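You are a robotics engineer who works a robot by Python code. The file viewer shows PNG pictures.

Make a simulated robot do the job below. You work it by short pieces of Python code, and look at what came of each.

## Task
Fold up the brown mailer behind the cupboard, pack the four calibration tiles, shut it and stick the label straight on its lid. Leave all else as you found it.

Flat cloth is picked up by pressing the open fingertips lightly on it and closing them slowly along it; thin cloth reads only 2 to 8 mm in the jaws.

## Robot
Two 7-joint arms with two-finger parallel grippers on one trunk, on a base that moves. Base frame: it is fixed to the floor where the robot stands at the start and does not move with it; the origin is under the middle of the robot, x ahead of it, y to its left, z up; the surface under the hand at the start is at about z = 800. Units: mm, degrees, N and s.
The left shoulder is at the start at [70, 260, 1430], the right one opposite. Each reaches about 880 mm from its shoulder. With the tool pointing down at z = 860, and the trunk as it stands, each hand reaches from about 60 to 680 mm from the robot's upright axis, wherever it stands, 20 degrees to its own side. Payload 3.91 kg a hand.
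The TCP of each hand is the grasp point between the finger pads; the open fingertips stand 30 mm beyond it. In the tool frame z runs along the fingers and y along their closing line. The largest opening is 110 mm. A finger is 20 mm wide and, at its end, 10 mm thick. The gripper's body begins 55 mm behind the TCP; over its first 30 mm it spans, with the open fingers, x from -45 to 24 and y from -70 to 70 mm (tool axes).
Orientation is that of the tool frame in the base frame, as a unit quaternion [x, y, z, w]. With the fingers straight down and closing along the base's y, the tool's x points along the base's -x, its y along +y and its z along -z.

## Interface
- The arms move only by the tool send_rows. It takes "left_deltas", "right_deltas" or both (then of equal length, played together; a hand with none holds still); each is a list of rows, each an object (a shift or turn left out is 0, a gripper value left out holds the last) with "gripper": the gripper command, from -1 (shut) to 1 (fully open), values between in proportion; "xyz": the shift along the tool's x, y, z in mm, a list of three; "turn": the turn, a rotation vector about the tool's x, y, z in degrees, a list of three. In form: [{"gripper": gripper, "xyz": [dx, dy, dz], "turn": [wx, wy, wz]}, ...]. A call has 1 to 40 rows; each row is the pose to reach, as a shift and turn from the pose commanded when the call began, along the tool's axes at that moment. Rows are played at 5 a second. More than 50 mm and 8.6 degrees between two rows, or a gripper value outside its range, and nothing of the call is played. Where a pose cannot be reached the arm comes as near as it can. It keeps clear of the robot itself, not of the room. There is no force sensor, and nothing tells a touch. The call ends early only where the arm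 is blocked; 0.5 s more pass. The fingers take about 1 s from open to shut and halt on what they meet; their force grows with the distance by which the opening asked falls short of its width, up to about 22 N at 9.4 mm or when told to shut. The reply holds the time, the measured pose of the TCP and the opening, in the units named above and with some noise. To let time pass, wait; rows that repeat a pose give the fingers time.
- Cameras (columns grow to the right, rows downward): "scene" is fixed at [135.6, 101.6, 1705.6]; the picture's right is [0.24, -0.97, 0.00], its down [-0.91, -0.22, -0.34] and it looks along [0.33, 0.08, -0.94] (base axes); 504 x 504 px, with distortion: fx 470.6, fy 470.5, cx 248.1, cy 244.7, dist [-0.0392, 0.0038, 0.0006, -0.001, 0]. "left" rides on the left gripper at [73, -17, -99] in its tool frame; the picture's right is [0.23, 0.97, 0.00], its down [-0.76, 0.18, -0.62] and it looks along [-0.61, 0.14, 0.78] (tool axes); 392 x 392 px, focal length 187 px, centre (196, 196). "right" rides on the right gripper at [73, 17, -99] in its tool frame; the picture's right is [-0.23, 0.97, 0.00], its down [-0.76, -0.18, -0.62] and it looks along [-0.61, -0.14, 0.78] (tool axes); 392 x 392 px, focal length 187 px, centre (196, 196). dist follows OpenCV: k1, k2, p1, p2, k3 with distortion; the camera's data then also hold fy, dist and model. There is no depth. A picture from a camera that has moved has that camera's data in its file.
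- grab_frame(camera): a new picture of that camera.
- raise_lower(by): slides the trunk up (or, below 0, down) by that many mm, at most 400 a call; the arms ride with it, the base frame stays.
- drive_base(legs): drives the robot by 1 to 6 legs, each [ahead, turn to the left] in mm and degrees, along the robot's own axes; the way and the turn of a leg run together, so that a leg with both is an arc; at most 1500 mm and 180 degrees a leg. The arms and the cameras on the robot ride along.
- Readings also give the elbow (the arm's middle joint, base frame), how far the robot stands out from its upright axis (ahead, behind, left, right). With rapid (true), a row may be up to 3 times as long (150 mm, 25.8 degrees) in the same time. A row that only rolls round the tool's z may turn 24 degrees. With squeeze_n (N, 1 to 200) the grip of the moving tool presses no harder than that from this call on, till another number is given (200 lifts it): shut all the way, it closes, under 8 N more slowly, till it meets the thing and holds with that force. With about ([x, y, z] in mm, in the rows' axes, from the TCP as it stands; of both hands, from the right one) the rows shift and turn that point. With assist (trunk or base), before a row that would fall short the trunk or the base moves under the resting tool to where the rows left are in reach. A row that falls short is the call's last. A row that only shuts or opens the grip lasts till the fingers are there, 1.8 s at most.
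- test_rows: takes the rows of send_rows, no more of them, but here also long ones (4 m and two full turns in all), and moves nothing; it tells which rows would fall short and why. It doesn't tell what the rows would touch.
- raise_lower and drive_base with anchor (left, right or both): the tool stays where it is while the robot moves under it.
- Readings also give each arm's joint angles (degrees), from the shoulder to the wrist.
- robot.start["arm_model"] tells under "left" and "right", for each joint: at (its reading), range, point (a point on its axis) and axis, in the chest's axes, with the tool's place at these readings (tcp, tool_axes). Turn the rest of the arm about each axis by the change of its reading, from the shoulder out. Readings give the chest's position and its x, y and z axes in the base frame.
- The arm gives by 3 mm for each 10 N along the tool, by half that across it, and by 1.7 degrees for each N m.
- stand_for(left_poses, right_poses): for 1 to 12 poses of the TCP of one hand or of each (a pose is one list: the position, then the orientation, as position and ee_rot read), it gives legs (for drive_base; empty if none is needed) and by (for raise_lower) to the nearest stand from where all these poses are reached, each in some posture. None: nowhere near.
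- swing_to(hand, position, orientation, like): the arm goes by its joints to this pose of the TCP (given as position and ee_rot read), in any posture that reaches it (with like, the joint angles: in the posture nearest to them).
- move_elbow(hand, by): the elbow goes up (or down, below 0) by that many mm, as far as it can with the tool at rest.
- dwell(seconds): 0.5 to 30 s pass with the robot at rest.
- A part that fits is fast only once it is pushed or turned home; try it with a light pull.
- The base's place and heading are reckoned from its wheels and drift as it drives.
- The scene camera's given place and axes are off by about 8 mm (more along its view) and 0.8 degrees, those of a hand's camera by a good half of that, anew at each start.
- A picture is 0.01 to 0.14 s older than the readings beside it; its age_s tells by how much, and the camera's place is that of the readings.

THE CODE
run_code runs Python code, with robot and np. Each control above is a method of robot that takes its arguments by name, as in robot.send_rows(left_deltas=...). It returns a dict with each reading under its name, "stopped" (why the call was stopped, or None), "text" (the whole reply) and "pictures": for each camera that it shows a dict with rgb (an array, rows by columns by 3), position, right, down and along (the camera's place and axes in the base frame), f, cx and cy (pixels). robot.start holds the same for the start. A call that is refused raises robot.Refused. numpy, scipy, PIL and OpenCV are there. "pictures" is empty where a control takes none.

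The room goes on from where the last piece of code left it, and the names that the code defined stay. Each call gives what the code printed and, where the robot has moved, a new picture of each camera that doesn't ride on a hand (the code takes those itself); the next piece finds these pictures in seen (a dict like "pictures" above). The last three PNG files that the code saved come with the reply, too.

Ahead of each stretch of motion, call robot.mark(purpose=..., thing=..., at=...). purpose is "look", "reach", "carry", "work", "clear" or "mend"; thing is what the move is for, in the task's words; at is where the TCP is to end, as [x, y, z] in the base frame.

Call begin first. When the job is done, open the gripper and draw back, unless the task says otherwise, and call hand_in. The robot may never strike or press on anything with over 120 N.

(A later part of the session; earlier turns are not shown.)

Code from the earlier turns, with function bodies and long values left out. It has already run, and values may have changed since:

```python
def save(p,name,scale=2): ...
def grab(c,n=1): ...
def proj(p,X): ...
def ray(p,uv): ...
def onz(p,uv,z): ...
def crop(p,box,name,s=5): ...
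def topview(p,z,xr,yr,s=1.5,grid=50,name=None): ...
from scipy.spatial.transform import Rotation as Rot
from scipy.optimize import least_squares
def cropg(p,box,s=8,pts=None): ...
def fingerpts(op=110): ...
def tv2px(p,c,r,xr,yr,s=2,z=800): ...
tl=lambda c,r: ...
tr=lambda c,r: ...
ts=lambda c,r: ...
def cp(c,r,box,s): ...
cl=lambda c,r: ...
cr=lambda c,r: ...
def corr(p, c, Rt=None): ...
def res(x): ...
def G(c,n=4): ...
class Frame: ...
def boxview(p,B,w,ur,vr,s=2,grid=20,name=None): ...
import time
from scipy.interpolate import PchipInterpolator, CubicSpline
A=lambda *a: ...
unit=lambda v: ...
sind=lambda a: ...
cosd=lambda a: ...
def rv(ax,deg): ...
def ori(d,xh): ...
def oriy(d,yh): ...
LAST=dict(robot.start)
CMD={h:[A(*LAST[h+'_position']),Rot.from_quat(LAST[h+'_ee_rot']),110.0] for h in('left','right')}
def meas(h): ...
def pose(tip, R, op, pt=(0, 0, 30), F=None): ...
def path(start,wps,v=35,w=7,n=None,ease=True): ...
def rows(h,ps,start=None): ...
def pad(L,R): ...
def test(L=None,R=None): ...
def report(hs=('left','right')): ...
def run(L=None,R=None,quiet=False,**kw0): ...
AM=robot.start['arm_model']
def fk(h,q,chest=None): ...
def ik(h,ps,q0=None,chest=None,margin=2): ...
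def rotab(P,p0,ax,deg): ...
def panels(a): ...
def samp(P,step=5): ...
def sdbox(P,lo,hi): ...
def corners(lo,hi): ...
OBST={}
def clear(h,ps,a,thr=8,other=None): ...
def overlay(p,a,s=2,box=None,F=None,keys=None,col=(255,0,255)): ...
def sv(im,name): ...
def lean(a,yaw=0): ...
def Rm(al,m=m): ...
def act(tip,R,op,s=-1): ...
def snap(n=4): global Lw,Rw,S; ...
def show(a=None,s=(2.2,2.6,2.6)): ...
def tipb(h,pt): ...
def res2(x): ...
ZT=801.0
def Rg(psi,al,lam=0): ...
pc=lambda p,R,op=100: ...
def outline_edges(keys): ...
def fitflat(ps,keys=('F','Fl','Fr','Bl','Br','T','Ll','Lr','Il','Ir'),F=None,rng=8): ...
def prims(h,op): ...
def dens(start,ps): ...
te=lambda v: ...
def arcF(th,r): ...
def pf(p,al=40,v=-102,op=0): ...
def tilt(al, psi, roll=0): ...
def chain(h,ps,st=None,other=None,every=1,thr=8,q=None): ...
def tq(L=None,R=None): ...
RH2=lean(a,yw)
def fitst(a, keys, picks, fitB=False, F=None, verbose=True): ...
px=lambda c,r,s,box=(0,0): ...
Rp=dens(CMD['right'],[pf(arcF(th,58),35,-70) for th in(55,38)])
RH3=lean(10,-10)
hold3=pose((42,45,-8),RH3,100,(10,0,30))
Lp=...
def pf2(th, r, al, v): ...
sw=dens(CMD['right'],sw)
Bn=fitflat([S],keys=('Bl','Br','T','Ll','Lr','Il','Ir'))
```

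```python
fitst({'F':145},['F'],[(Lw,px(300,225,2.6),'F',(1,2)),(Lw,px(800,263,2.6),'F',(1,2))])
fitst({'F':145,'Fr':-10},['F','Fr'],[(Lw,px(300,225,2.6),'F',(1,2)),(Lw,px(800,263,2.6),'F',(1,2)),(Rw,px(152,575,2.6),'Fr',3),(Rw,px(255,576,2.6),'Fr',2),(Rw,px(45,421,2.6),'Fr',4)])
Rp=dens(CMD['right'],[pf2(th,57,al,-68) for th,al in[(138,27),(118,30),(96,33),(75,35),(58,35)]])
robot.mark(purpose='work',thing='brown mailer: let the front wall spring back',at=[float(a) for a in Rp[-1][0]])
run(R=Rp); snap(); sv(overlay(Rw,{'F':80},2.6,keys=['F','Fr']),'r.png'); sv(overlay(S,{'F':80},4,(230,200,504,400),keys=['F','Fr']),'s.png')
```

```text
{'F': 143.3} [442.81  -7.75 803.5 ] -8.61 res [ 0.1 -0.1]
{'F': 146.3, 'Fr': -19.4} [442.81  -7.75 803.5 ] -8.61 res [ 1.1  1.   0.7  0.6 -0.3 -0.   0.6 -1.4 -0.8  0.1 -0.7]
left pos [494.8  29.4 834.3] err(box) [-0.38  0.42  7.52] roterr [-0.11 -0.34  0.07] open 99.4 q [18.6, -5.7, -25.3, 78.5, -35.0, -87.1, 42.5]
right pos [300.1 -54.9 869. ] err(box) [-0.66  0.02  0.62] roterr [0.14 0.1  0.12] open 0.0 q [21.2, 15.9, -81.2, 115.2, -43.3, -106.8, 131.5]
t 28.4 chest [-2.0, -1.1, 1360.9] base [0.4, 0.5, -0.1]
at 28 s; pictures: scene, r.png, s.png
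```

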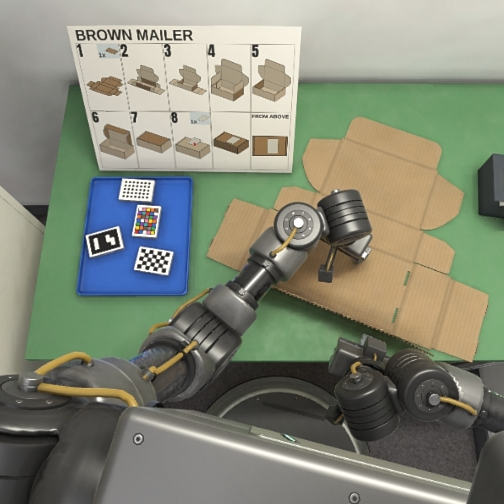

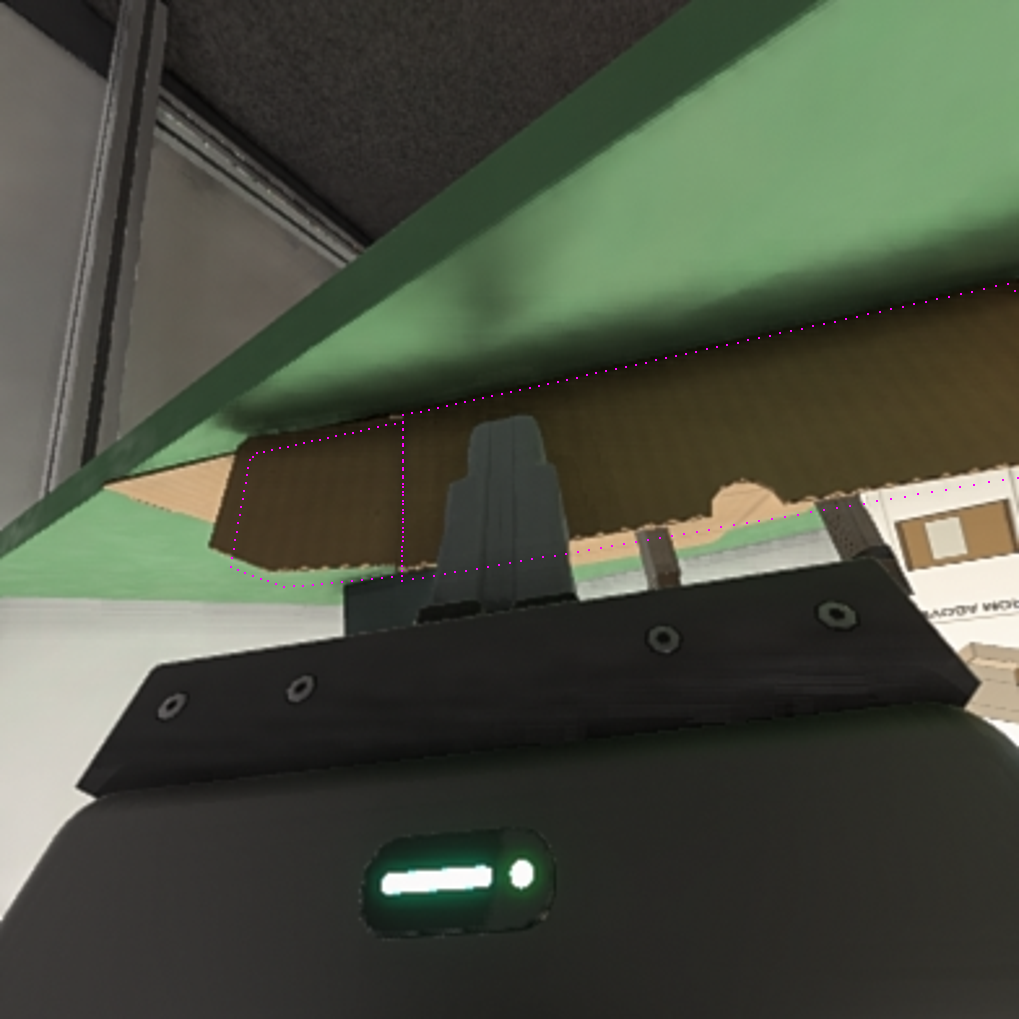

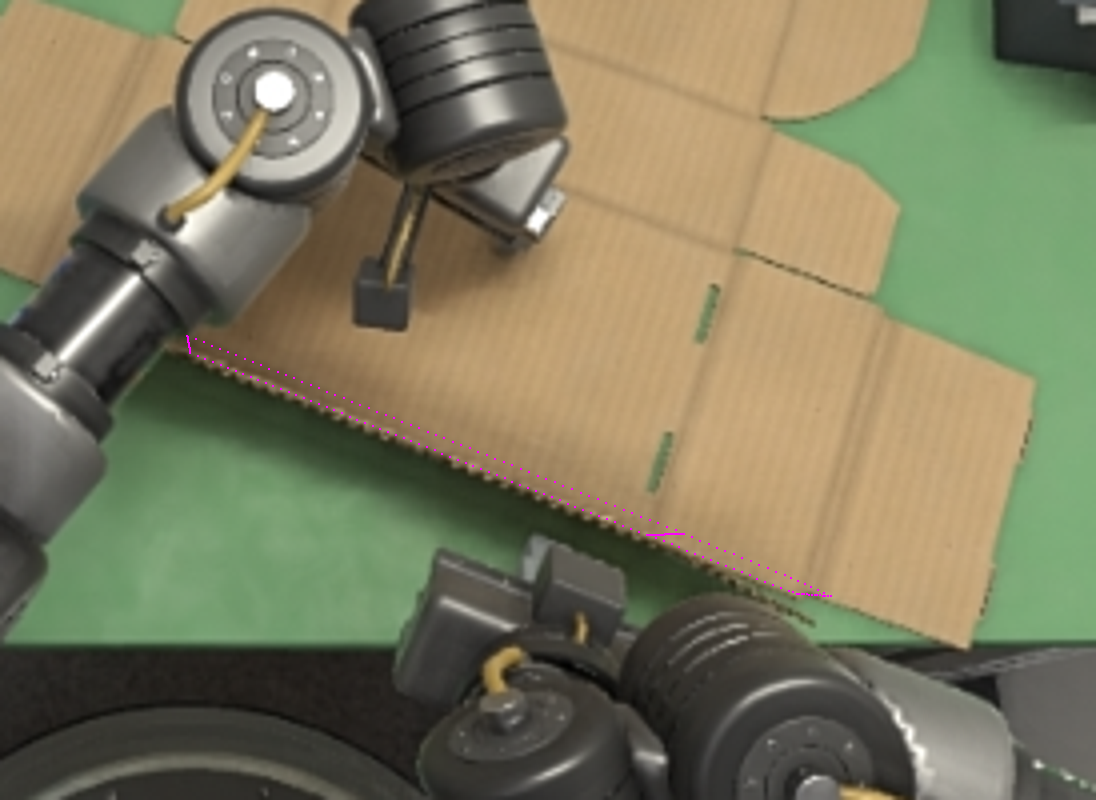

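```python
st,_=fitst({'F':72,'Fr':-8},['F','Fr'],[(Rw,px(211,545,2.6),'Fr',3),(Rw,px(268,569,2.6),'Fr',2),(Rw,px(900,483,2.6),'F',(1,2)),(S,px(400,438,4,(230,200)),'F',(1,2)),(S,px(814,624,4,(230,200)),'Fr',3)])
time.sleep(3); snap(); 
sv(overlay(Rw,st,6,(60,150,240,240),keys=['F','Fr','Or']),'r.png'); sv(overlay(S,st,6,(330,290,504,380),keys=['F','Fr']),'s.png')
r=robot.grab_frame(camera='scene'); print({k:v for k,v in r.items() if k!='pictures'})
```

```text
{'F': 74.1, 'Fr': -6.8} [442.81  -7.75 803.5 ] -8.61 res [-2.  -1.  -1.9 -1.4 -0.9 -1.5  0.9 -0.4 -1.7  0.4 -0.5]
{'stopped': None, 'text': 'taken', 'taken': ''}
at 28 s; pictures: r.png, s.png
```

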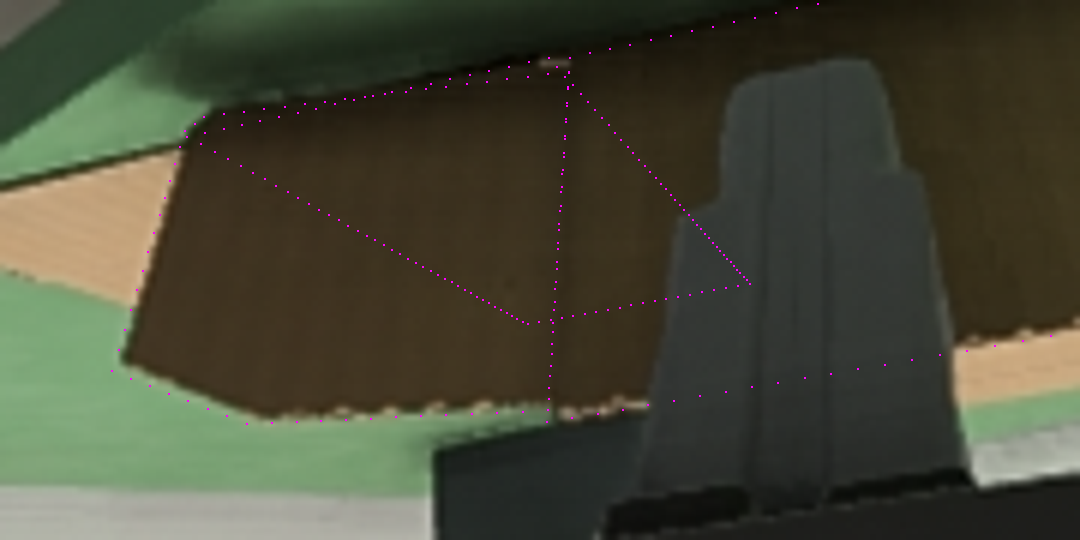

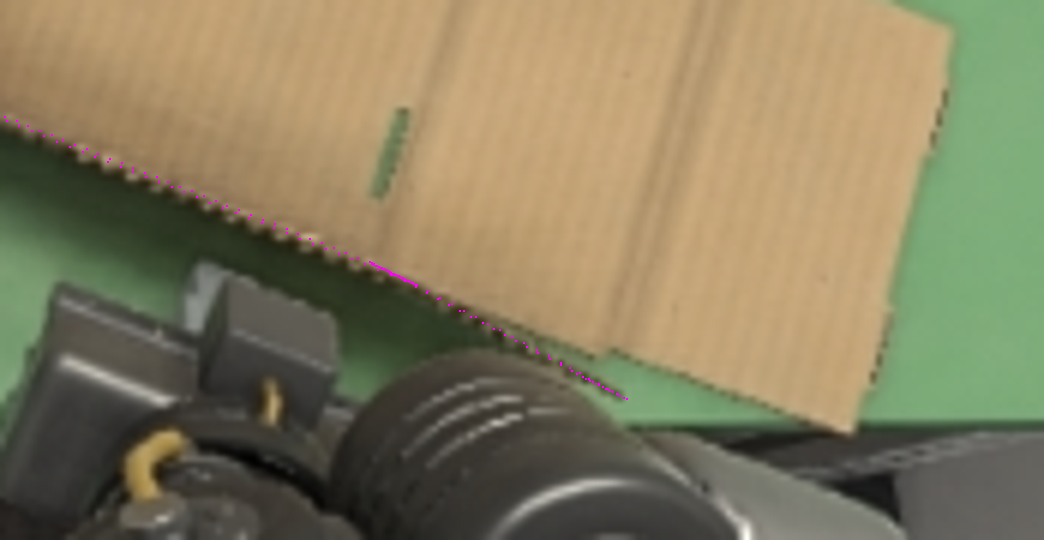

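```python
sw=dens(CMD['right'],[pf2(th,57,al,-68) for th,al in[(72,35),(90,33),(108,31),(124,29),(136,27),(143,26)]])
robot.mark(purpose='work',thing='brown mailer: hold the front wall over to set its crease',at=[float(a) for a in sw[-1][0]])
run(R=sw); snap(2); sv(overlay(Lw,{'F':139},2,keys=['F','base']),'l.png'); Lpk=Lw
r=robot.dwell(seconds=10); LAST.update(r); report(['right'])
Rp=dens(CMD['right'],[pf2(th,57,al,-68) for th,al in[(130,28),(110,31),(88,33),(66,35)]])
run(R=Rp); snap(); sv(overlay(Rw,{'F':80},2.6,keys=['F','Fr']),'r.png'); sv(overlay(S,{'F':80},4,(230,200,504,400),keys=['F','Fr']),'s.png')
```

```text
left pos [494.7  29.4 834.4] err(box) [-0.48  0.4   7.62] roterr [-0.11 -0.45  0.07] open 99.4 q [18.6, -5.6, -25.5, 78.5, -35.0, -86.9, 42.5]
right pos [378.1 -65.9 862.3] err(box) [-1.25  0.82  2.22] roterr [0.06 0.16 0.15] open 0.0 q [14.8, 14.3, -56.8, 108.9, -36.8, -95.4, 102.4]
t 30.3 chest [-3.5, 0.3, 1361.0] base [0.4, 0.5, -0.1]
right pos [378.4 -66.  862.2] err(box) [-0.94  0.77  2.12] roterr [0.06 0.16 0.15] open 0.0 q [14.7, 14.2, -56.5, 108.9, -36.8, -95.4, 102.2]
t 40.4 chest [-3.2, 0.2, 1361.0] base [0.4, 0.5, -0.1]
left pos [494.8  29.4 834.3] err(box) [-0.38  0.42  7.52] roterr [ 0.02 -0.34 -0.03] open 99.4 q [18.5, -5.6, -25.4, 78.7, -35.0, -87.0, 42.5]
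right pos [307.2 -56.3 871.9] err(box) [-0.36 -0.3  -0.4 ] roterr [-0.12 -0.24  0.27] open 0.0 q [21.4, 15.8, -80.3, 115.2, -43.2, -106.8, 130.3]
t 41.7 chest [-1.2, -0.2, 1358.9] base [0.4, 0.5, -0.1]
at 42 s; pictures: scene, l.png, r.png, s.png
```

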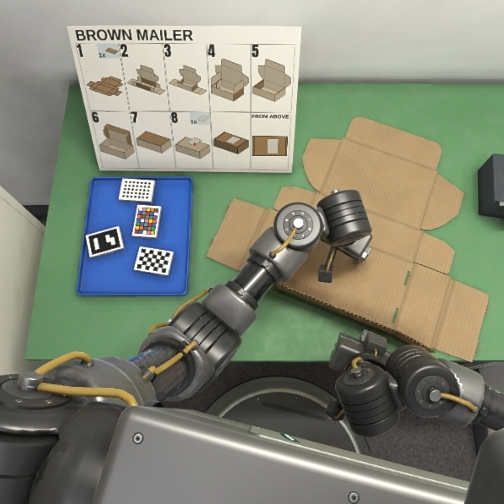

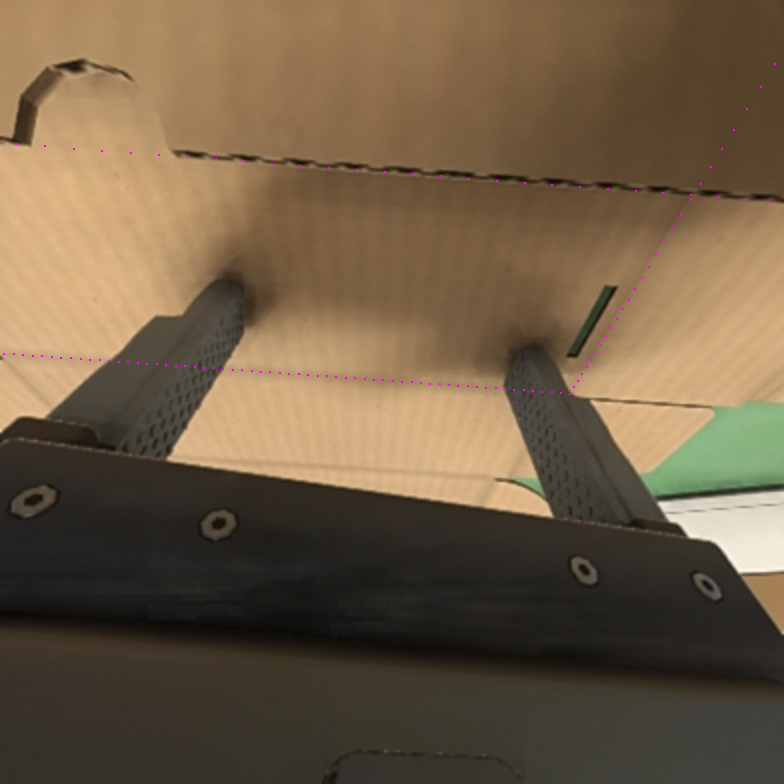

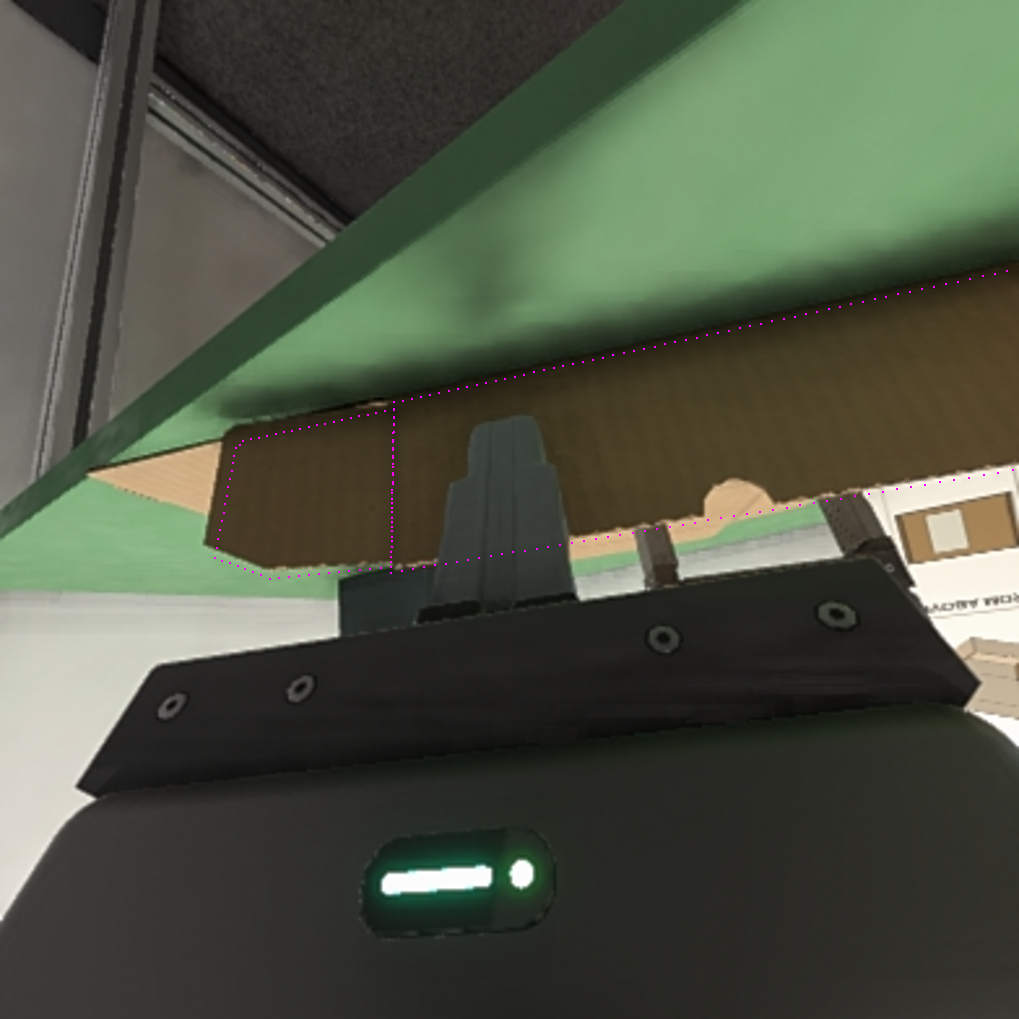

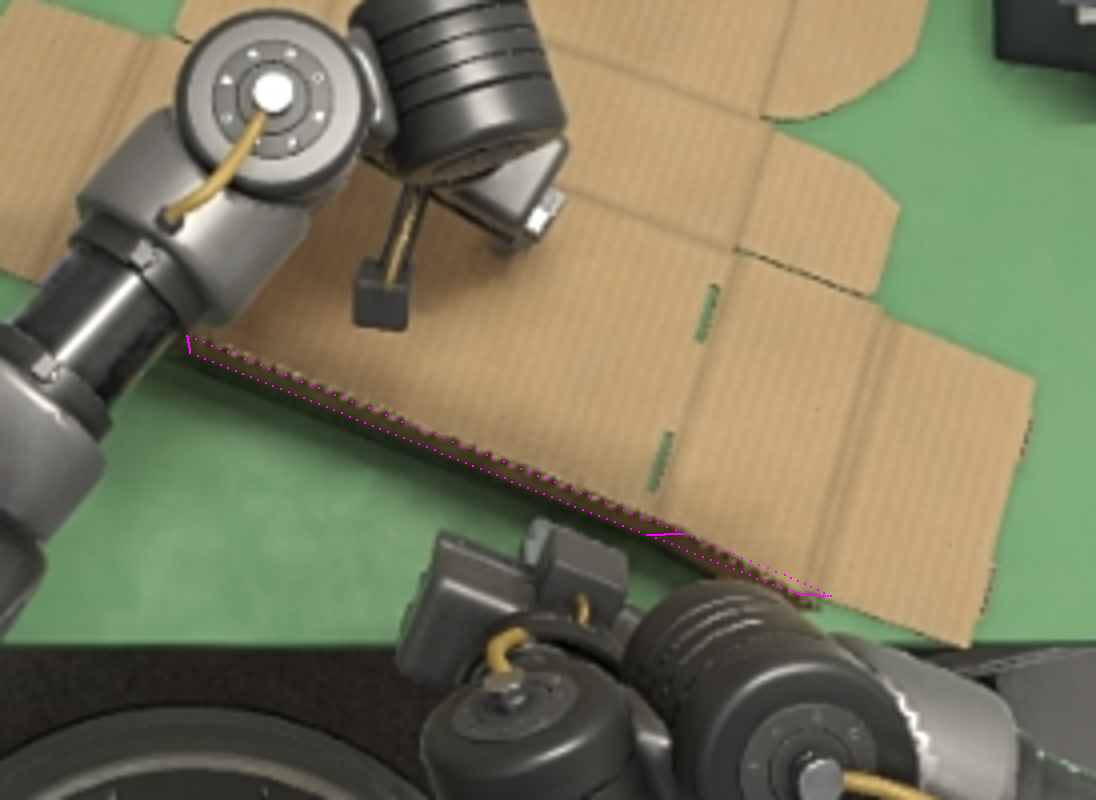

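```python
ST,_=fitst({'F':80,'Fr':-6},['F','Fr'],[(Rw,px(205,543,2.6),'Fr',3),(Rw,px(262,567,2.6),'Fr',2),(Rw,px(900,483,2.6),'F',(1,2)),(S,px(400,423,4,(230,200)),'F',(1,2)),(S,px(822,606,4,(230,200)),'Fr',3)])
Bn=fitflat([S],keys=('Bl','Br','T','Ll','Lr','Il','Ir')); B=Frame(Bn.o[0]-0.3,Bn.o[1]-0.5,803.5,Bn.yaw+0.05)
print('label corner',B.b(OBST['label'][0]),'printer corner',B.b(OBST['printer'][0]))
def Rab(al,psi,rho=0):
    d=A(sind(al)*cosd(psi),sind(al)*sind(psi),-cosd(al)); return ori(d,(cosd(al)*cosd(psi),cosd(al)*sind(psi),sind(al)))*rv((0,0,1),rho)
TIPC=np.array([[x,y,30] for x in(-10,10) for y in(-10,10)])
def backpose(th,r,v,R,op=0):
    er=A(cosd(th),0,sind(th)); en=A(-sind(th),0,cosd(th)); c=A(76.5,v,-1.5)+r*er-1.5*en
    off=((R.apply(TIPC)-R.apply([0,0,30]))@en).max()
    return pose(c-off*en,R,op)
def mind(h,ps,SP,skip=('f+','f-')):
    Ri=ps[1].inv().as_matrix(); Pl=(SP-ps[0])@Ri.T; out=[]
    for nm,(lo,hi) in prims(h,ps[2]).items():
        if nm in skip: continue
        out.append(min(sdbox(Pl,lo,hi).min(),(corners(lo,hi)@Ri+ps[0])[:,2].min()-ZT))
    return np.array(out)
steps=[(8,90),(25,90),(45,88),(62,78),(78,66),(95,63),(112,63),(131,63)]
def optback(init):
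    def parts(z,i):
        th,r=steps[i]; R=Rab(*z); ps=backpose(th,r,-93,R); en=A(-sind(th),0,cosd(th)); gam=np.degrees(np.arcsin(-R.apply([0,0,1])@en))
        return R,ps,gam
    SPs=[]
    for th,r in steps:
        Pn=panels({**ST,'B':th,'Lr':26 if th<30 else(18 if th<50 else 8)})
        SPs.append(np.vstack([B.w(samp(Pn[k],8)) for k in('B','Br','L','Lr','T','Fr')]+[OBST['printer'][::3],OBST['label'][::3]]))
    def f(z):
        z=z.reshape(-1,3); r=[]; Rs=[]
        for i in range(len(steps)):
            R,ps,gam=parts(z[i],i); Rs.append(R); d=mind('right',ps,SPs[i],skip=('f+','f-','k+','k-'))
            r+=list(np.maximum(12-d,0)); r.append(max(gam-[26,24,14,2,-6,-10,-12,-12][i],0)); r.append(max(z[i,0]-76,0)); r.append(0.05*max(z[i,1]-100,0))
        for a_,b_ in zip(Rs,Rs[1:]): r+=list(np.degrees((a_.inv()*b_).as_rotvec())*0.06)
        return np.array(r)
    so=least_squares(f,np.array(init,float).ravel(),diff_step=1e-2,max_nfev=30); z=so.x.reshape(-1,3); print('cost',so.cost); out=[]
    for i in range(len(steps)):
        R,ps,gam=parts(z[i],i); out.append(ps); print(steps[i],z[i].round(),round(gam),mind('right',ps,SPs[i]).round())
    return z,out
zA,pA=optback([(65,80,1),(70,85,1),(72,95,10),(70,105,20),(65,112,35),(58,115,50),(50,110,60),(42,100,70)])
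zB,pB=optback([(65,80,1),(70,85,-15),(72,95,-30),(70,105,-50),(65,112,-65),(58,115,-75),(55,110,-85),(50,100,-95)])
print(Rab(65,80,20).apply([1,0,0]))
```

```text
{'F': 78.6, 'Fr': -4.2} [442.81  -7.75 803.5 ] -8.61 res [-2.4 -1.7 -0.8 -1.7 -1.5 -0.5  0.9 -0.7 -1.3  1.2 -0.7]
fit 267 [443.25  -7.29 803.5 ] -8.62 rms 0.34 mean -0.15
label corner [ 206.04 -247.1    66.5 ] printer corner [ 235.26 -217.24   -4.1 ]
cost 391.68333291784717
(8, 90) [55. 74. -3.] 37 [-7. -4.  9.  5. 20. 73. 33.]
(25, 90) [ 66.  77. -27.] 27 [-8. -6.  0.  5. 15. 63. 22.]
(45, 88) [74. 86. -3.] 14 [ 4. -4.  5.  4.  7. 18. 21.]
(62, 78) [ 79. 101.  15.] -4 [14. -1.  9.  8. -0.  9.  6.]
(78, 66) [ 75. 108.  16.] -14 [18.  3. 10. 11. 10. 43. 11.]
(95, 63) [ 67. 122.  48.] -31 [22. 13. 12. 29. 19. 80. 18.]
(112, 63) [ 50. 110.  60.] -29 [ 18.  13.  14.  20.  29. 112.  67.]
(131, 63) [ 42. 101.  69.] -35 [ 17.  18.  37.  29.  56. 119.  80.]
cost 401.8696777954502
(8, 90) [57. 78. -1.] 34 [-8. -6.  5.  1. 12. 67. 24.]
(25, 90) [70. 81. -9.] 22 [-3. -6.  1. -0.  6. 42. 21.]
(45, 88) [ 71.  92. -31.] 12 [ 1. -2. -3. 11. 11. 33.  9.]
(62, 78) [ 70. 107. -45.] -5 [ 7.  4.  7. 12.  9. 13.  9.]
(78, 66) [ 68. 112. -67.] -15 [ 9.  8. 11. 25. 19. 10. 11.]
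(95, 63) [ 60. 116. -76.] -25 [14. 12. 22. 57. 35. 12. 32.]
(112, 63) [ 55. 110. -85.] -28 [16. 13. 22. 68. 48. 13. 63.]
(131, 63) [ 50. 100. -95.] -31 [19. 13. 21. 68. 52. 17. 88.]
[0.41 0.33 0.85]
at 42 s; pictures: none, as the robot has not moved
```

```python
Bnow=B; o=B.w([-35,0,0]); Bplan=Frame(o[0],o[1],B.o[2],B.yaw)
B=Bplan
steps=[(12,92,-101),(28,92,-101),(45,90,-100),(62,80,-99),(78,67,-98),(95,64,-96),(112,63,-94),(131,63,-92)]
def optback(init,flap):
    def parts(z,i):
        th,r,v=steps[i]; R=Rab(*z); ps=backpose(th,r,v,R); en=A(-sind(th),0,cosd(th)); gam=np.degrees(np.arcsin(-R.apply([0,0,1])@en))
        return R,ps,gam
    SPs=[]
    for (th,r,v),fl_ in zip(steps,flap):
        Pn=panels({**ST,'B':th,'Lr':fl_})
        SPs.append(np.vstack([B.w(samp(Pn[k],8)) for k in('B','Br','L','Lr','T','Fr')]+[OBST['printer'][::3],OBST['label'][::3]]))
    def f(z):
        z=z.reshape(-1,3); r=[]; Rs=[]
        for i in range(len(steps)):
            R,ps,gam=parts(z[i],i); Rs.append(R); d=mind('right',ps,SPs[i],skip=('f+','f-','k+','k-'))
            r+=list(np.maximum(10-d,0)); r.append(max(gam-[26,24,14,2,-6,-10,-12,-12][i],0)); r.append(max(z[i,0]-76,0)); r.append(0.05*max(z[i,1]-100,0))
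        for a_,b_ in zip(Rs,Rs[1:]): r+=list(np.degrees((a_.inv()*b_).as_rotvec())*0.06)
        return np.array(r)
    so=least_squares(lambda y:f(y-500),np.array(init,float).ravel()+500,diff_step=2e-3,max_nfev=30); z=(so.x-500).reshape(-1,3); print('cost',so.cost); out=[]
    for i in range(len(steps)):
        R,ps,gam=parts(z[i],i); out.append(ps); print(steps[i],z[i].round(),round(gam),mind('right',ps,SPs[i]).round())
    return z,out
flap=[28,26,16,12,12,12,12,12]
zA,pA=optback([(63,75,1),(68,80,1),(72,95,10),(70,105,20),(65,112,35),(58,115,50),(50,110,60),(42,100,70)],flap)
zB,pB=optback([(63,75,1),(68,80,-15),(72,95,-30),(70,105,-50),(65,112,-65),(58,115,-75),(55,110,-85),(50,100,-95)],flap)
B=Bnow
```

```text
cost 22.674776101555775
(12, 92, -101) [ 61.  80. -14.] 30 [-7. -7.  9.  7. 24. 66. 39.]
(28, 92, -101) [69. 86. -2.] 20 [ 2. -3.  8. 10. 28. 34. 43.]
(45, 90, -100) [75. 94.  8.] 8 [ 9. -1. 10. 14. 23. 15. 35.]
(62, 80, -99) [ 76. 104.  19.] -6 [16.  2. 10. 12. 24. 19. 34.]
(78, 67, -98) [ 77. 118.  38.] -24 [21.  8.  8. 18. 28. 65.  9.]
(95, 64, -96) [ 67. 116.  47.] -26 [20. 11. 10. 24. 40. 89. 56.]
(112, 63, -94) [ 54. 109.  58.] -27 [ 18.  13.  16.  25.  32. 115.  74.]
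(131, 63, -92) [ 46. 104.  65.] -36 [ 17.  17.  39.  33.  58. 121.  87.]
cost 56.15827955485176
(12, 92, -101) [62. 83. -3.] 28 [-4. -6.  6.  6. 28. 55. 40.]
(28, 92, -101) [ 68.  79. -16.] 25 [-2. -5.  4.  7. 30. 50. 41.]
(45, 90, -100) [ 75.  98. -28.] 5 [ 6.  2.  6. 28. 17. 27.  9.]
(62, 80, -99) [ 71. 105. -50.] -4 [ 7.  7. 10. 41. 11. 20. 39.]
(78, 67, -98) [ 65. 112. -65.] -14 [10.  7. 15. 55. 23. 11. 49.]
(95, 64, -96) [ 58. 115. -75.] -24 [14. 11. 23. 66. 41. 11. 63.]
(112, 63, -94) [ 55. 110. -85.] -28 [16. 13. 23. 68. 49. 16. 80.]
(131, 63, -92) [ 50. 100. -95.] -31 [19. 13. 20. 68. 51. 21. 92.]
at 42 s; pictures: none, as the robot has not moved
```

```python
def wallpinch(th,v,depth,op,inplane=15,dl=A(0,0,0)):
    # left hand pinching the front wall standing at angle th; depth = fingertip height along the wall
    er=A(-cosd(th),0,sind(th)); d=-(er*cosd(inplane)+A(0,1,0)*sind(inplane)); R=ori(d,(0,1,0))
    return pose(A(-76.5,v,-1.5)+er*depth+dl,R,op)
gp_hi=wallpinch(80,32,92,45); gp=wallpinch(80,25,24,40); gpc=wallpinch(80,25,24,0)
Lp=path(CMD['left'],[pose((40,45,20),lean(10,-14),95,(10,0,30)),pose((-30,48,90),lean(10,-60),60),gp_hi,wallpinch(80,29,60,42),gp],v=28)
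B=Bplan; wait=backpose(12,92,-215,Rab(61,80,-14)); B=Bnow
Rp=path(CMD['right'],[pose((-125,-110,85),lean(33,15),0),pose((-70,-215,110),Rab(42,50,-130),0),pose((40,-235,70),Rab(55,72,-60),0),wait],v=36)
print(len(Lp),len(Rp))
chain('left',Lp,ST,other=Rp,every=3); q=chain('right',Rp,ST,every=3)
print(tq(L=Lp),tq(R=Rp))
print([np.round(B.R.inv().apply(p_[1].apply([1,0,0])),2) for p_ in Rp[::3]])
chain('right',pA,every=1,thr=-99,q=q);
```

```text
17 25
0 [ 18.  -7. -22.  80. -37. -90.  40.] 0.0 [ 212.  201. 1012.] []
3 [  15.  -14.  -10.   89.  -47. -100.   23.] 0.0 [ 190.  162. 1013.] []
6 [   8.  -21.   -3.  102.  -41. -109.  -12.] 0.0 [ 147.  123. 1014.] []
9 [  -0.  -21.   -6.  112.  -31. -111.  -43.] 0.0 [  98.  121. 1007.] []
12 [  -9.  -21.   -8.  120.  -25. -106.  -69.] 0.0 [  41.  120. 1007.] []
15 [ -9. -17.  -9. 111. -25. -96. -70.] 0.0 [ 40. 145. 998.] []
16 [ -9. -15. -10. 108. -25. -93. -68.] 0.0 [ 43. 155. 995.] []
0 [  20.   18.  -78.  120.  -43. -107.  125.] 0.0 [ 199. -351. 1014.] []
3 [ 18.  30. -73. 134. -40. -98. 112.] 0.0 [ 180. -424. 1035.] []
6 [-14.  33. -18. 139. -54. -62.  99.] 0.0 [  19. -460. 1040.] []
9 [-14.  43. -10. 131. -53. -35. 115.] 0.0 [  32. -512. 1077.] []
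12 [ -8.  43.  -9. 118. -56. -19. 130.] 0.0 [  62. -517. 1080.] []
15 [ -1.  40.  -9. 102. -60.  -7. 140.] 0.0 [  95. -500. 1066.] []
18 [  8.  36. -11.  85. -65.  -0. 150.] 0.0 [ 143. -477. 1057.] []
21 [ 19.  32. -15.  65. -69.   5. 155.] 0.0 [ 202. -453. 1060.] []
24 [ 31.  28. -23.  39. -71.  13. 154.] 0.0 [ 268. -426. 1082.] ['f+/table 2', 'f-/table -0', 'prot/table 8']
OK (row 7: joint 5, 7 at its end (1 is at the shoulder); short by 28.0 mm and 6.0 degrees; another posture of the
[array([-0.82, -0.05, -0.57]), array([-0.82, -0.18, -0.54]), array([-0.87,  0.02, -0.49]), array([-0.92,  0.23, -0.31]), array([-0.91,  0.42, -0.  ]), array([-0.79,  0.53,  0.31]), array([-0.59,  0.56,  0.58]), array([-0.36,  0.55,  0.76]), array([-0.16,  0.51,  0.85])]
0 [ 28.  18. -21.  49. -64.   2. 161.] 0.0 [ 264. -370. 1053.] []
1 [ 36.  18. -27.  32. -71.  17. 162.] 0.0 [ 306. -365. 1081.] []
2 [ 51.  12. -73.   9. -71.  62. 170.] 1.2 [ 366. -311. 1129.] []
3 [ 53.  10. -83.   7. -80.  68. 170.] 12.0 [ 374. -297. 1136.] []
4 [  54.    4. -122.    4.  -82.  102.  170.] 53.9 [ 364. -258. 1121.] []
5 [  53.    4. -121.    4.  -82.   99.  170.] 74.9 [ 362. -258. 1118.] []
6 [ 42.   5.  64.   4. -76. -94. 170.] 56.4 [ 328. -320. 1088.] []
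7 [ 40.   4.  59.   4. -69. -91. 170.] 89.8 [ 322. -316. 1082.] []
at 42 s; pictures: scene
```

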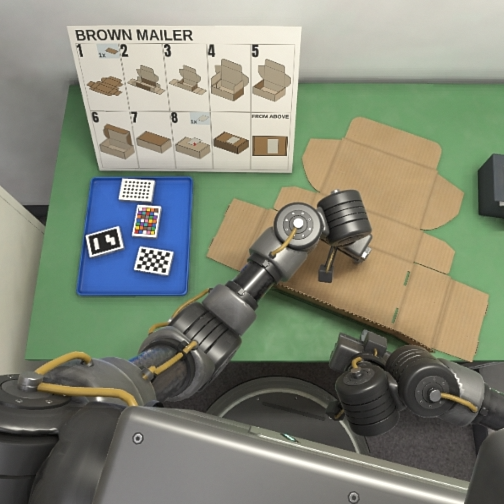

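```python
def rod(a,t):
    K=np.array([[0,-a[2],a[1]],[a[2],0,-a[0]],[-a[1],a[0],0]]); return np.eye(3)+np.sin(t)*K+(1-np.cos(t))*K@K
AX={h:np.array([unit(a) for a in AM[h]['axis']]) for h in AM}; PT={h:np.array(AM[h]['point'],float) for h in AM}
def fkf(h,q,c):
    m_=AM[h]; R=np.eye(3); t=np.zeros(3); pts=[]; axs=[]
    for i in range(7):
        a=R@AX[h][i]; p=R@PT[h][i]+t; pts.append(p); axs.append(a)
        Ri=rod(a,np.radians(q[i]-m_['at'][i])); R=Ri@R; t=Ri@(t-p)+p
    return R@A(*m_['tcp'])+t+c,R@np.array(m_['tool_axes']).T,np.array(pts)+c,np.array(axs)
def ikf(h,ps,q0,c=None,margin=3,it=40,center=0.0):
    c=A(*LAST['chest position']) if c is None else c; rg=np.array(AM[h]['range']); lo,hi=rg[:,0]+margin,rg[:,1]-margin; lo[3]=10
    q=np.clip(np.array(q0,float),lo,hi); Rt=ps[1].as_matrix()
    for k in range(it):
        p,R,pts,axs=fkf(h,q,c); e=np.r_[ps[0]-p,Rot.from_matrix(Rt@R.T).as_rotvec()*200]
        if np.linalg.norm(e)<0.3 and (k>4 or not center): break
        J=np.vstack([np.cross(axs,p-pts).T,axs.T*200]); free=np.ones(7,bool)
        z=-center*((q-(lo+hi)/2)/((hi-lo)/2))**7*(k<5)
        for _ in range(3):
            Jf=J*free; Jp=Jf.T@np.linalg.inv(Jf@Jf.T+30*np.eye(6)); dq=np.degrees(Jp@e)+(np.eye(7)-Jp@Jf)@(z*free)
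            bad=((q<=lo+1e-6)&(dq<0))|((q>=hi-1e-6)&(dq>0))
            if not (bad&free).any(): break
            free&=~bad
        q=np.clip(q+dq*free*min(1,25/max(np.abs(dq).max(),1e-9)),lo,hi)
    p,R,pts,axs=fkf(h,q,c); return q,np.linalg.norm(np.r_[ps[0]-p,Rot.from_matrix(Rt@R.T).as_rotvec()*200])
def marg(h,q):
    rg=np.array(AM[h]['range']); return np.minimum(q-rg[:,0],rg[:,1]-q).min()
rs=np.random.RandomState(0)
def allik(h,ps,c=None,n=40):
    rg=np.array(AM[h]['range']); out=[]
    for i in range(n):
        q0=rs.uniform(rg[:,0]*0.7,rg[:,1]*0.7); q0[3]=rs.uniform(40,110); q,e=ikf(h,ps,q0,c,center=4)
        if e<1 and all(np.abs(q-o).max()>20 for o in out): out.append(q)
    return out
for nm,PP in(('A',pA),('B',pB)):
  for cz in(1360,1260):
    c=A(0,0,cz); full=path(PP[0],PP[1:]); best=[]
    for q in allik('right',PP[0],c,25):
        qs=[q]; em=0
        for p_ in full:
            q,e=ikf('right',p_,q,c,center=3); qs.append(q); em=max(em,e)
        best.append((em,min(marg('right',q) for q in qs),qs))
    best.sort(key=lambda b:(b[0]>1,-b[1]))
    for b in best[:3]: print(nm,cz,round(b[0],1),round(b[1]),b[2][0].round(),b[2][len(full)//2].round(),b[2][-1].round())
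```

```text
A 1360 0.0 29 [  49.   33. -100.   64.   -0.   27. -143.] [  55.   22. -108.   41.  -15.   74. -115.] [ 55.  39. -94.  92. -33.   9. -78.]
A 1360 0.0 27 [  56.   30. -120.   62.   18.   25. -129.] [  55.   23. -113.   42.    0.   74. -103.] [  61.   38. -106.   93.  -24.   11.  -74.]
A 1360 0.0 4 [  61.   24. -143.   59.   39.   20. -111.] [  55.   23. -117.   41.   16.   74.  -91.] [  66.   37. -116.   93.  -17.   12.  -70.]
A 1260 0.0 33 [  58.   42. -100.   85.   -6.   16. -139.] [  63.   35. -101.   68.  -22.   61. -112.] [ 64.  44. -92. 107. -39.   6. -66.]
A 1260 0.0 20 [  43.   41.  -69.   83.  -28.   14. -152.] [  59.   33.  -87.   63.  -46.   58. -129.] [ 53.  43. -74. 106. -52.   4. -70.]
A 1260 0.0 8 [  76.   34. -139.   84.   26.   14. -120.] [  68.   34. -116.   69.    2.   62.  -96.] [  74.   43. -108.  108.  -27.    8.  -63.]
B 1360 0.0 6 [ 32.  15. -13.  34. -71.  -1. 158.] [ 50.  21. -75.  34. -62.  54. 131.] [ 41.  39. -72.  91. -44.   6. 115.]
B 1360 86.1 3 [  47.   31.  -94.   59.   -8.   33. -140.] [  58.   27. -123.   52.   24.   57. -159.] [  45.   12. -144.   10.   81.   64. -151.]
B 1360 86.1 3 [  55.   29. -120.   58.   18.   32. -119.] [  58.   25. -130.   49.   36.   56. -150.] [  45.   12. -144.   10.   81.   64. -151.]
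B 1260 128.2 3 [  58.   41. -100.   81.   -6.   22. -130.] [  71.   38. -121.   77.   10.   48. -165.] [  67.   22. -144.   50.   61.   63. -169.]
B 1260 128.2 3 [  75.   33. -141.   80.   29.   19. -108.] [  75.   35. -132.   76.   24.   47. -157.] [  67.   22. -144.   50.   61.   63. -169.]
B 1260 128.2 3 [  28.   25.  -22.   71.  -68.    0. -169.] [  70.   38. -117.   77.    5.   48. -168.] [  67.   22. -144.   50.   61.   63. -169.]
at 42 s; pictures: none, as the robot has not moved
```

```python
def jpath(h,q0,q1,wps,n,op0,op1,pt=(0,0,30)):
    # orientation from joint interpolation, fingertip along the given world waypoints
    c=A(*LAST['chest position']); W=np.array(wps); s_=np.r_[0,np.cumsum(np.linalg.norm(np.diff(W,axis=0),axis=1))]; f=PchipInterpolator(s_/s_[-1],W); out=[]
    for i in range(1,n+1):
        s=i/n; s=0.6*s+0.4*(3*s*s-2*s**3); R=Rot.from_matrix(fkf(h,q0+(q1-q0)*s,c)[1]); out.append([f(s)-R.apply(pt),R,op0+(op1-op0)*s])
    return out
tipw=lambda ps,pt=(0,0,30):ps[0]+ps[1].apply(pt)
B=Bplan; wait=backpose(20,92,-225,Rab(61,80,-14)); B=Bnow
q0=A(*LAST['right_joint angles']); q1,e=ikf('right',wait,[49,40,-95,70,0,20,-140],center=3); print(q1.round(),e)
Rp=jpath('right',q0,q1,[tipw(CMD['right']),B.w((-125,-100,75)),B.w((-120,-190,125)),B.w((-30,-250,130)),B.w((80,-245,75)),tipw(wait)],32,0,0); Rp[-1]=wait
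Q=[CMD['right']]+Rp; print([round(np.degrees((a[1].inv()*b[1]).magnitude()),1) for a,b in zip(Q,Q[1:])])
print(tq(R=Rp)); print(tq(R=Rp[1::2]+pA))
for i in range(0,32,3): print(i,B.b(tipw(Rp[i])).round(),B.R.inv().apply(Rp[i][1].apply([0,0,1])),B.R.inv().apply(Rp[i][1].apply([1,0,0])),clear('right',Rp[i],ST,thr=15,other=Lp[min(i,len(Lp)-1)]))
```

```text
[  49.   44. -101.   64.   -0.   38. -145.] 0.002677842137704282
[np.float64(5.7), np.float64(6.1), np.float64(6.6), np.float64(7.0), np.float64(7.4), np.float64(7.7), np.float64(8.0), np.float64(8.2), np.float64(8.4), np.float64(8.6), np.float64(8.8), np.float64(9.0), np.float64(9.1), np.float64(9.3), np.float64(9.4), np.float64(9.6), np.float64(9.7), np.float64(9.8), np.float64(9.9), np.float64(10.0), np.float64(10.0), np.float64(10.0), np.float64(9.9), np.float64(9.8), np.float64(9.6), np.float64(9.4), np.float64(9.0), np.float64(8.6), np.float64(8.2), np.float64(7.7), np.float64(7.1), np.float64(6.4)]
(row 12: the arm would meet the robot's body; short by 7.0 mm and 4.0 degrees; another posture of the arm reac
(row 8: joint 5, 6 at its end (1 is at the shoulder); short by 14.0 mm and 6.0 degrees; another posture of the
0 [-114.  -74.   51.] [ 0.55  0.01 -0.83] [-0.83 -0.1  -0.55] []
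3 [-125.  -97.   72.] [ 0.47  0.05 -0.88] [-0.79 -0.41 -0.45] []
6 [-125. -130.   97.] [ 0.38  0.11 -0.92] [-0.6  -0.73 -0.34] []
9 [-122. -173.  120.] [ 0.3   0.19 -0.94] [-0.24 -0.93 -0.26] []
12 [-107. -212.  127.] [ 0.23  0.29 -0.93] [ 0.22 -0.95 -0.24] []
15 [ -57. -243.  130.] [ 0.19  0.4  -0.89] [ 0.66 -0.73 -0.19] []
18 [ -10. -251.  127.] [ 0.18  0.52 -0.83] [ 0.94 -0.35 -0.02] []
21 [  36. -249.  105.] [ 0.18  0.63 -0.75] [0.96 0.05 0.27] []
24 [  77. -245.   77.] [ 0.18  0.73 -0.66] [0.73 0.35 0.59] []
27 [ 106. -238.   52.] [ 0.17  0.8  -0.58] [0.35 0.5  0.8 ] []
30 [ 127. -228.   27.] [ 0.16  0.85 -0.5 ] [-0.05  0.52  0.86] []
at 42 s; pictures: scene
```

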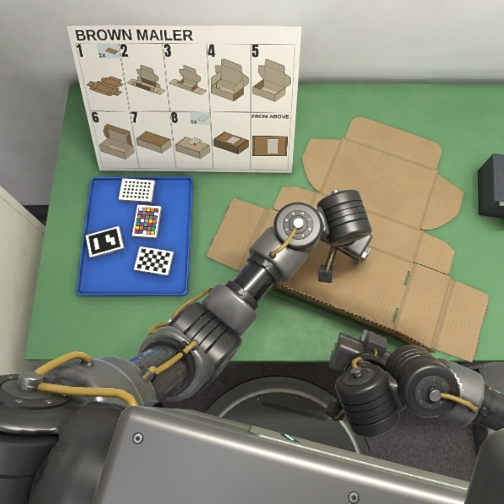

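```python
up1=pose((-125,-125,125),lean(35),0)
B=Bplan; wait_hi=pose((110,-235,115),Rab(58,80,-25),0); B=Bnow
qa,e=ikf('right',up1,q0); qb,e2=ikf('right',wait_hi,[49,44,-95,80,0,20,-140],center=3); print(qa.round(),e,qb.round(),e2)
c=A(*LAST['chest position'])
for s in np.linspace(0,1,9):
    p,R,pts,_=fkf('right',qa+(qb-qa)*s,c); ps=[p,Rot.from_matrix(R),0]; print(B.b(tipw(ps)).round(),pts[3].round(),clear('right',ps,ST,thr=30,other=gp))
Rp=path(CMD['right'],[pose((-118,-85,75),lean(35),0),up1],n=8)
print(tq(Lp,Rp))
Lp=path(CMD['left'],[pose((40,45,20),lean(10,-14),95,(10,0,30)),pose((-25,52,92),lean(10,-55),60),gp_hi,wallpinch(80,29,60,42),gp],v=28)
for i in range(0,len(Lp)): print(i,clear('left',Lp[i],ST,other=Rp[min(i,7)]))
# lift of the blank
def mv(ps,d,R=None,op=None,about=None):
    R=Rot.identity() if R is None else B.R*R*B.R.inv(); c_=ps[0] if about is None else B.w(about)
    return [c_+R.apply(ps[0]-c_)+B.R.apply(d),R*ps[1],ps[2] if op is None else op]
lift=mv(gpc,(-30,0,80),rv((0,1,0),8),about=(-76.5,0,0)); down=mv(gpc,(-35,0,0))
B=Bplan; hold4=pose((-14,30,-8),lean(35),100,(10,0,30)); B=Bnow
print(tq(L=Lp[::2]+[gp]+path(gpc,[lift])+path(lift,[down])+path(down,[mv(gp_hi,(-35,0,0)),mv(hold4,(0,0,95)),hold4],v=45,w=8)))
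```

```text
[ -14.   -1.  -24.  138.  -81. -112.  104.] 4.796210688619426 [  58.   61. -103.   96.   -6.   21. -155.] 0.0045052782447242996
[-124. -126.  125.] [   4. -244.  985.] []
[-117.  -61.  111.] [  61. -290.  981.] []
[-119.  -23.   95.] [ 116. -336.  990.] ['f+/other 20', 'f-/F 28', 'f-/other 20']
[-117.  -12.   76.] [ 167. -382. 1013.] ['f+/F 20', 'f-/F 13', 'f-/other 18', 'k-/other 15']
[-101.  -23.   58.] [ 209. -426. 1048.] ['f+/F 3', 'f-/F -1', 'k+/F 6', 'k-/F 7', 'body/F 25', 'body/Fr 25']
[-68. -53.  48.] [ 239. -469. 1092.] ['f+/F 9', 'f+/Fr 24', 'f-/F 8', 'k+/F 9', 'k+/Fr 19', 'k-/F 9', 'body/F 23', 'body/Fr 5', 'prot/F 23', 'prot/Fr 24', 'body2/Fr 27']
[ -21. -100.   52.] [ 256. -509. 1141.] []
[  31. -161.   75.] [ 257. -545. 1193.] []
[  75. -235.  115.] [ 244. -576. 1241.] []
(row 7: joint 6 at its end (1 is at the shoulder); short by 13.0 mm and 0.0 degrees; another posture of the ar
0 []
1 []
2 []
3 []
4 []
5 []
6 []
7 []
8 []
9 []
10 []
11 []
12 []
13 []
14 []
15 []
16 []
(row 4: the arm would meet the robot's body; short by 36.0 mm and 13.0 degrees; another posture of the arm rea
at 42 s; pictures: scene
```

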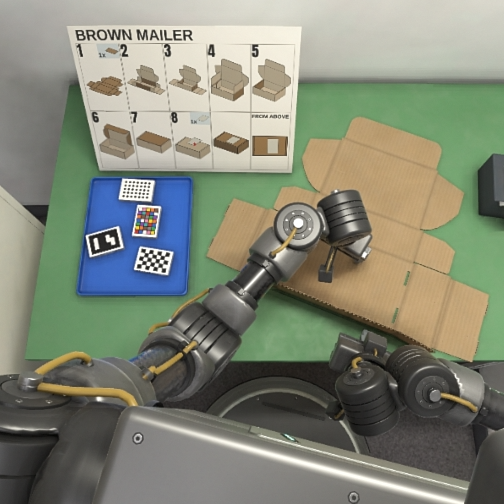

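```python
res_={}
for nm,W_ in {
 'a':[((-115,-95,75),(35,0,175)),((-40,-190,115),(35,5,150)),((40,-240,120),(42,30,100)),((90,-245,90),(52,58,45))],
 'b':[((-115,-95,75),(33,0,180)),((-10,-180,115),(30,0,170)),((70,-230,130),(38,10,110)),((110,-245,110),(52,45,50))],
 'c':[((-115,-95,75),(35,0,170)),((-60,-150,110),(40,10,130)),((10,-190,120),(48,30,85)),((80,-230,90),(56,58,35))],
 'd':[((-115,-95,75),(35,0,180)),((0,-170,120),(35,-10,160)),((80,-200,140),(45,0,90)),((115,-235,110),(55,40,30))]}.items():
    P_=path(CMD['right'],[pose(p_,Rab(*a_),0) for p_,a_ in W_]+[wait],v=40,w=8.2,ease=False); res_[nm]=P_
    print(nm,len(P_),tq(R=P_),tq(R=P_[:12]+P_[13::2]+[wait]+pA))
for inp,dep,v0 in[(15,24,25),(22,30,25),(22,30,45),(15,24,55)]:
    g_hi=wallpinch(80,v0+7,92,45,inp); g_=wallpinch(80,v0,dep,40,inp)
    Lq=path(CMD['left'],[pose((40,47,22),lean(12,-14),95,(10,0,30)),pose((-25,v0+27,92),rv((1,0,0),-inp*0.7)*lean(12,-55),60),g_hi,g_],v=28,w=6)
    lf=mv(g_,(-30,0,80),rv((0,1,0),8),about=(-76.5,0,0)); dn=mv(g_,(-35,0,0))
    print(inp,dep,v0,len(Lq),tq(L=Lq),tq(L=Lq+path(g_,[lf])+path(lf,[dn])+[mv(g_hi,(-35,0,0))]),clear('left',g_,ST))
```

```text
a 32 (row 10: joint 3, 5, 7 at its end (1 is at the shoulder); short by 12.0 mm and 9.0 degrees; another posture of (row 10: joint 3, 5, 7 at its end (1 is at the shoulder); short by 12.0 mm and 9.0 degrees; another posture of
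b 35 (row 27: the arm would meet the robot's body; short by 1.0 mm and 49.0 degrees; another posture of the arm rea (row 20: the arm would meet the robot's body; short by 2.0 mm and 50.0 degrees; another posture of the arm rea
c 32 (row 15: joint 3, 5 at its end (1 is at the shoulder); short by 7.0 mm and 4.0 degrees; another posture of the (row 14: joint 3, 5 at its end (1 is at the shoulder); short by 17.0 mm and 12.0 degrees; another posture of t
d 35 (row 26: the arm would meet the robot's body; short by 2.0 mm and 134.0 degrees; another posture of the arm re (row 19: the arm would meet the robot's body; short by 4.0 mm and 126.0 degrees; another posture of the arm re
15 24 25 20 OK OK []
22 30 25 20 (row 4: the arm would meet the robot's body; short by 12.0 mm and 5.0 degrees; another posture of the arm reac (row 4: the arm would meet the robot's body; short by 12.0 mm and 5.0 degrees; another posture of the arm reac []
22 30 45 20 (row 5: the arm would meet the robot's body; short by 15.0 mm and 5.0 degrees; another posture of the arm reac (row 5: the arm would meet the robot's body; short by 15.0 mm and 5.0 degrees; another posture of the arm reac []
15 24 55 20 OK (row 23: joint 6 at its end (1 is at the shoulder); short by 7.0 mm and 1.0 degrees; another posture of the ar []
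at 42 s; pictures: scene
```

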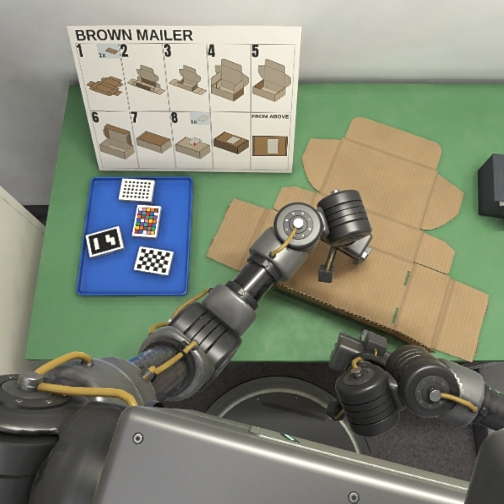

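```python
q=q0
for i,p_ in enumerate(res_['b']):
    q,e=ikf('right',p_,q,center=1)
    if i%3==0: print(i,q.round(),round(e,1))
for st_p,st_a in[((30,-250,150),(30,0,170)),((60,-270,160),(35,10,130)),((80,-260,150),(38,10,110))]:
    up1=pose(st_p,Rab(*st_a),0); P_=path(CMD['right'],[pose((-115,-95,75),Rab(33,0,180),0),pose((-40,-170,118),Rab(30,0,175),0),up1],v=38,w=7.5)
    q=q0
    for p_ in P_: q,e=ikf('right',p_,q,center=1)
    print(st_p,st_a,len(P_),tq(R=P_),q.round())
    for s in np.linspace(0,1,6):
        p,R,pts,_=fkf('right',q+(qb-q)*s,c); ps=[p,Rot.from_matrix(R),0]; print('  ',B.b(tipw(ps)).round(),pts[3].round(),clear('right',ps,ST,thr=40,other=gp))
```

```text
0 [  15.   19.  -72.  125.  -39. -110.  118.] 0.0
3 [   7.   27.  -46.  131.  -16. -100.   66.] 0.0
6 [  4.  27. -35. 129.  -8. -94.  29.] 0.0
9 [ -0.  23. -25. 128.  -5. -87.  -7.] 0.0
12 [ -6.   3.  -3. 126.  -7. -82. -59.] 0.0
15 [  6. -18.  41. 122. -80. -73. -57.] 0.0
18 [  2.  -4.  32. 117. -78. -57. -67.] 0.0
21 [  2.   7.  26. 111. -77. -44. -85.] 0.0
24 [   3.   15.   20.  103.  -74.  -32. -106.] 0.0
27 [   5.   20.   14.   91.  -71.  -18. -134.] 0.0
30 [  11.   26.    3.   75.  -70.   -5. -161.] 0.0
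33 [  29.   42.  -50.   64.  -42.   27. -168.] 0.0
(30, -250, 150) (30, 0, 170) 9 OK [  0.  24. -26. 133.  15. -99.  17.]
   [  30. -250.  150.] [  99. -403. 1008.] []
   [ 108. -178.  178.] [ 161. -441. 1038.] []
   [ 135. -120.  186.] [ 208. -477. 1080.] []
   [ 129. -105.  166.] [ 239. -513. 1132.] []
   [ 107. -146.  133.] [ 251. -546. 1188.] []
   [  75. -235.  115.] [ 244. -576. 1241.] []
(60, -270, 160) (35, 10, 130) 14 OK [ -2.  14. -15. 132.  40. -93. -71.]
   [  60. -270.  160.] [  88. -342.  989.] []
   [ 157. -204.  226.] [ 158. -393. 1015.] []
   [ 187. -123.  261.] [ 213. -444. 1059.] []
   [168. -82. 235.] [ 247. -492. 1117.] []
   [ 128. -121.  169.] [ 258. -537. 1180.] []
   [  75. -235.  115.] [ 244. -576. 1241.] []
(80, -260, 150) (38, 10, 110) 17 OK [ -3.  -1.  -2. 128.  27. -87. -97.]
   [  80. -260.  150.] [  83. -251.  980.] []
   [ 183. -172.  249.] [ 159. -322.  995.] []
   [199. -74. 298.] [ 221. -393. 1037.] []
   [167. -33. 263.] [ 260. -461. 1099.] []
   [126. -91. 180.] [ 268. -523. 1171.] []
   [  75. -235.  115.] [ 244. -576. 1241.] []
at 42 s; pictures: scene
```

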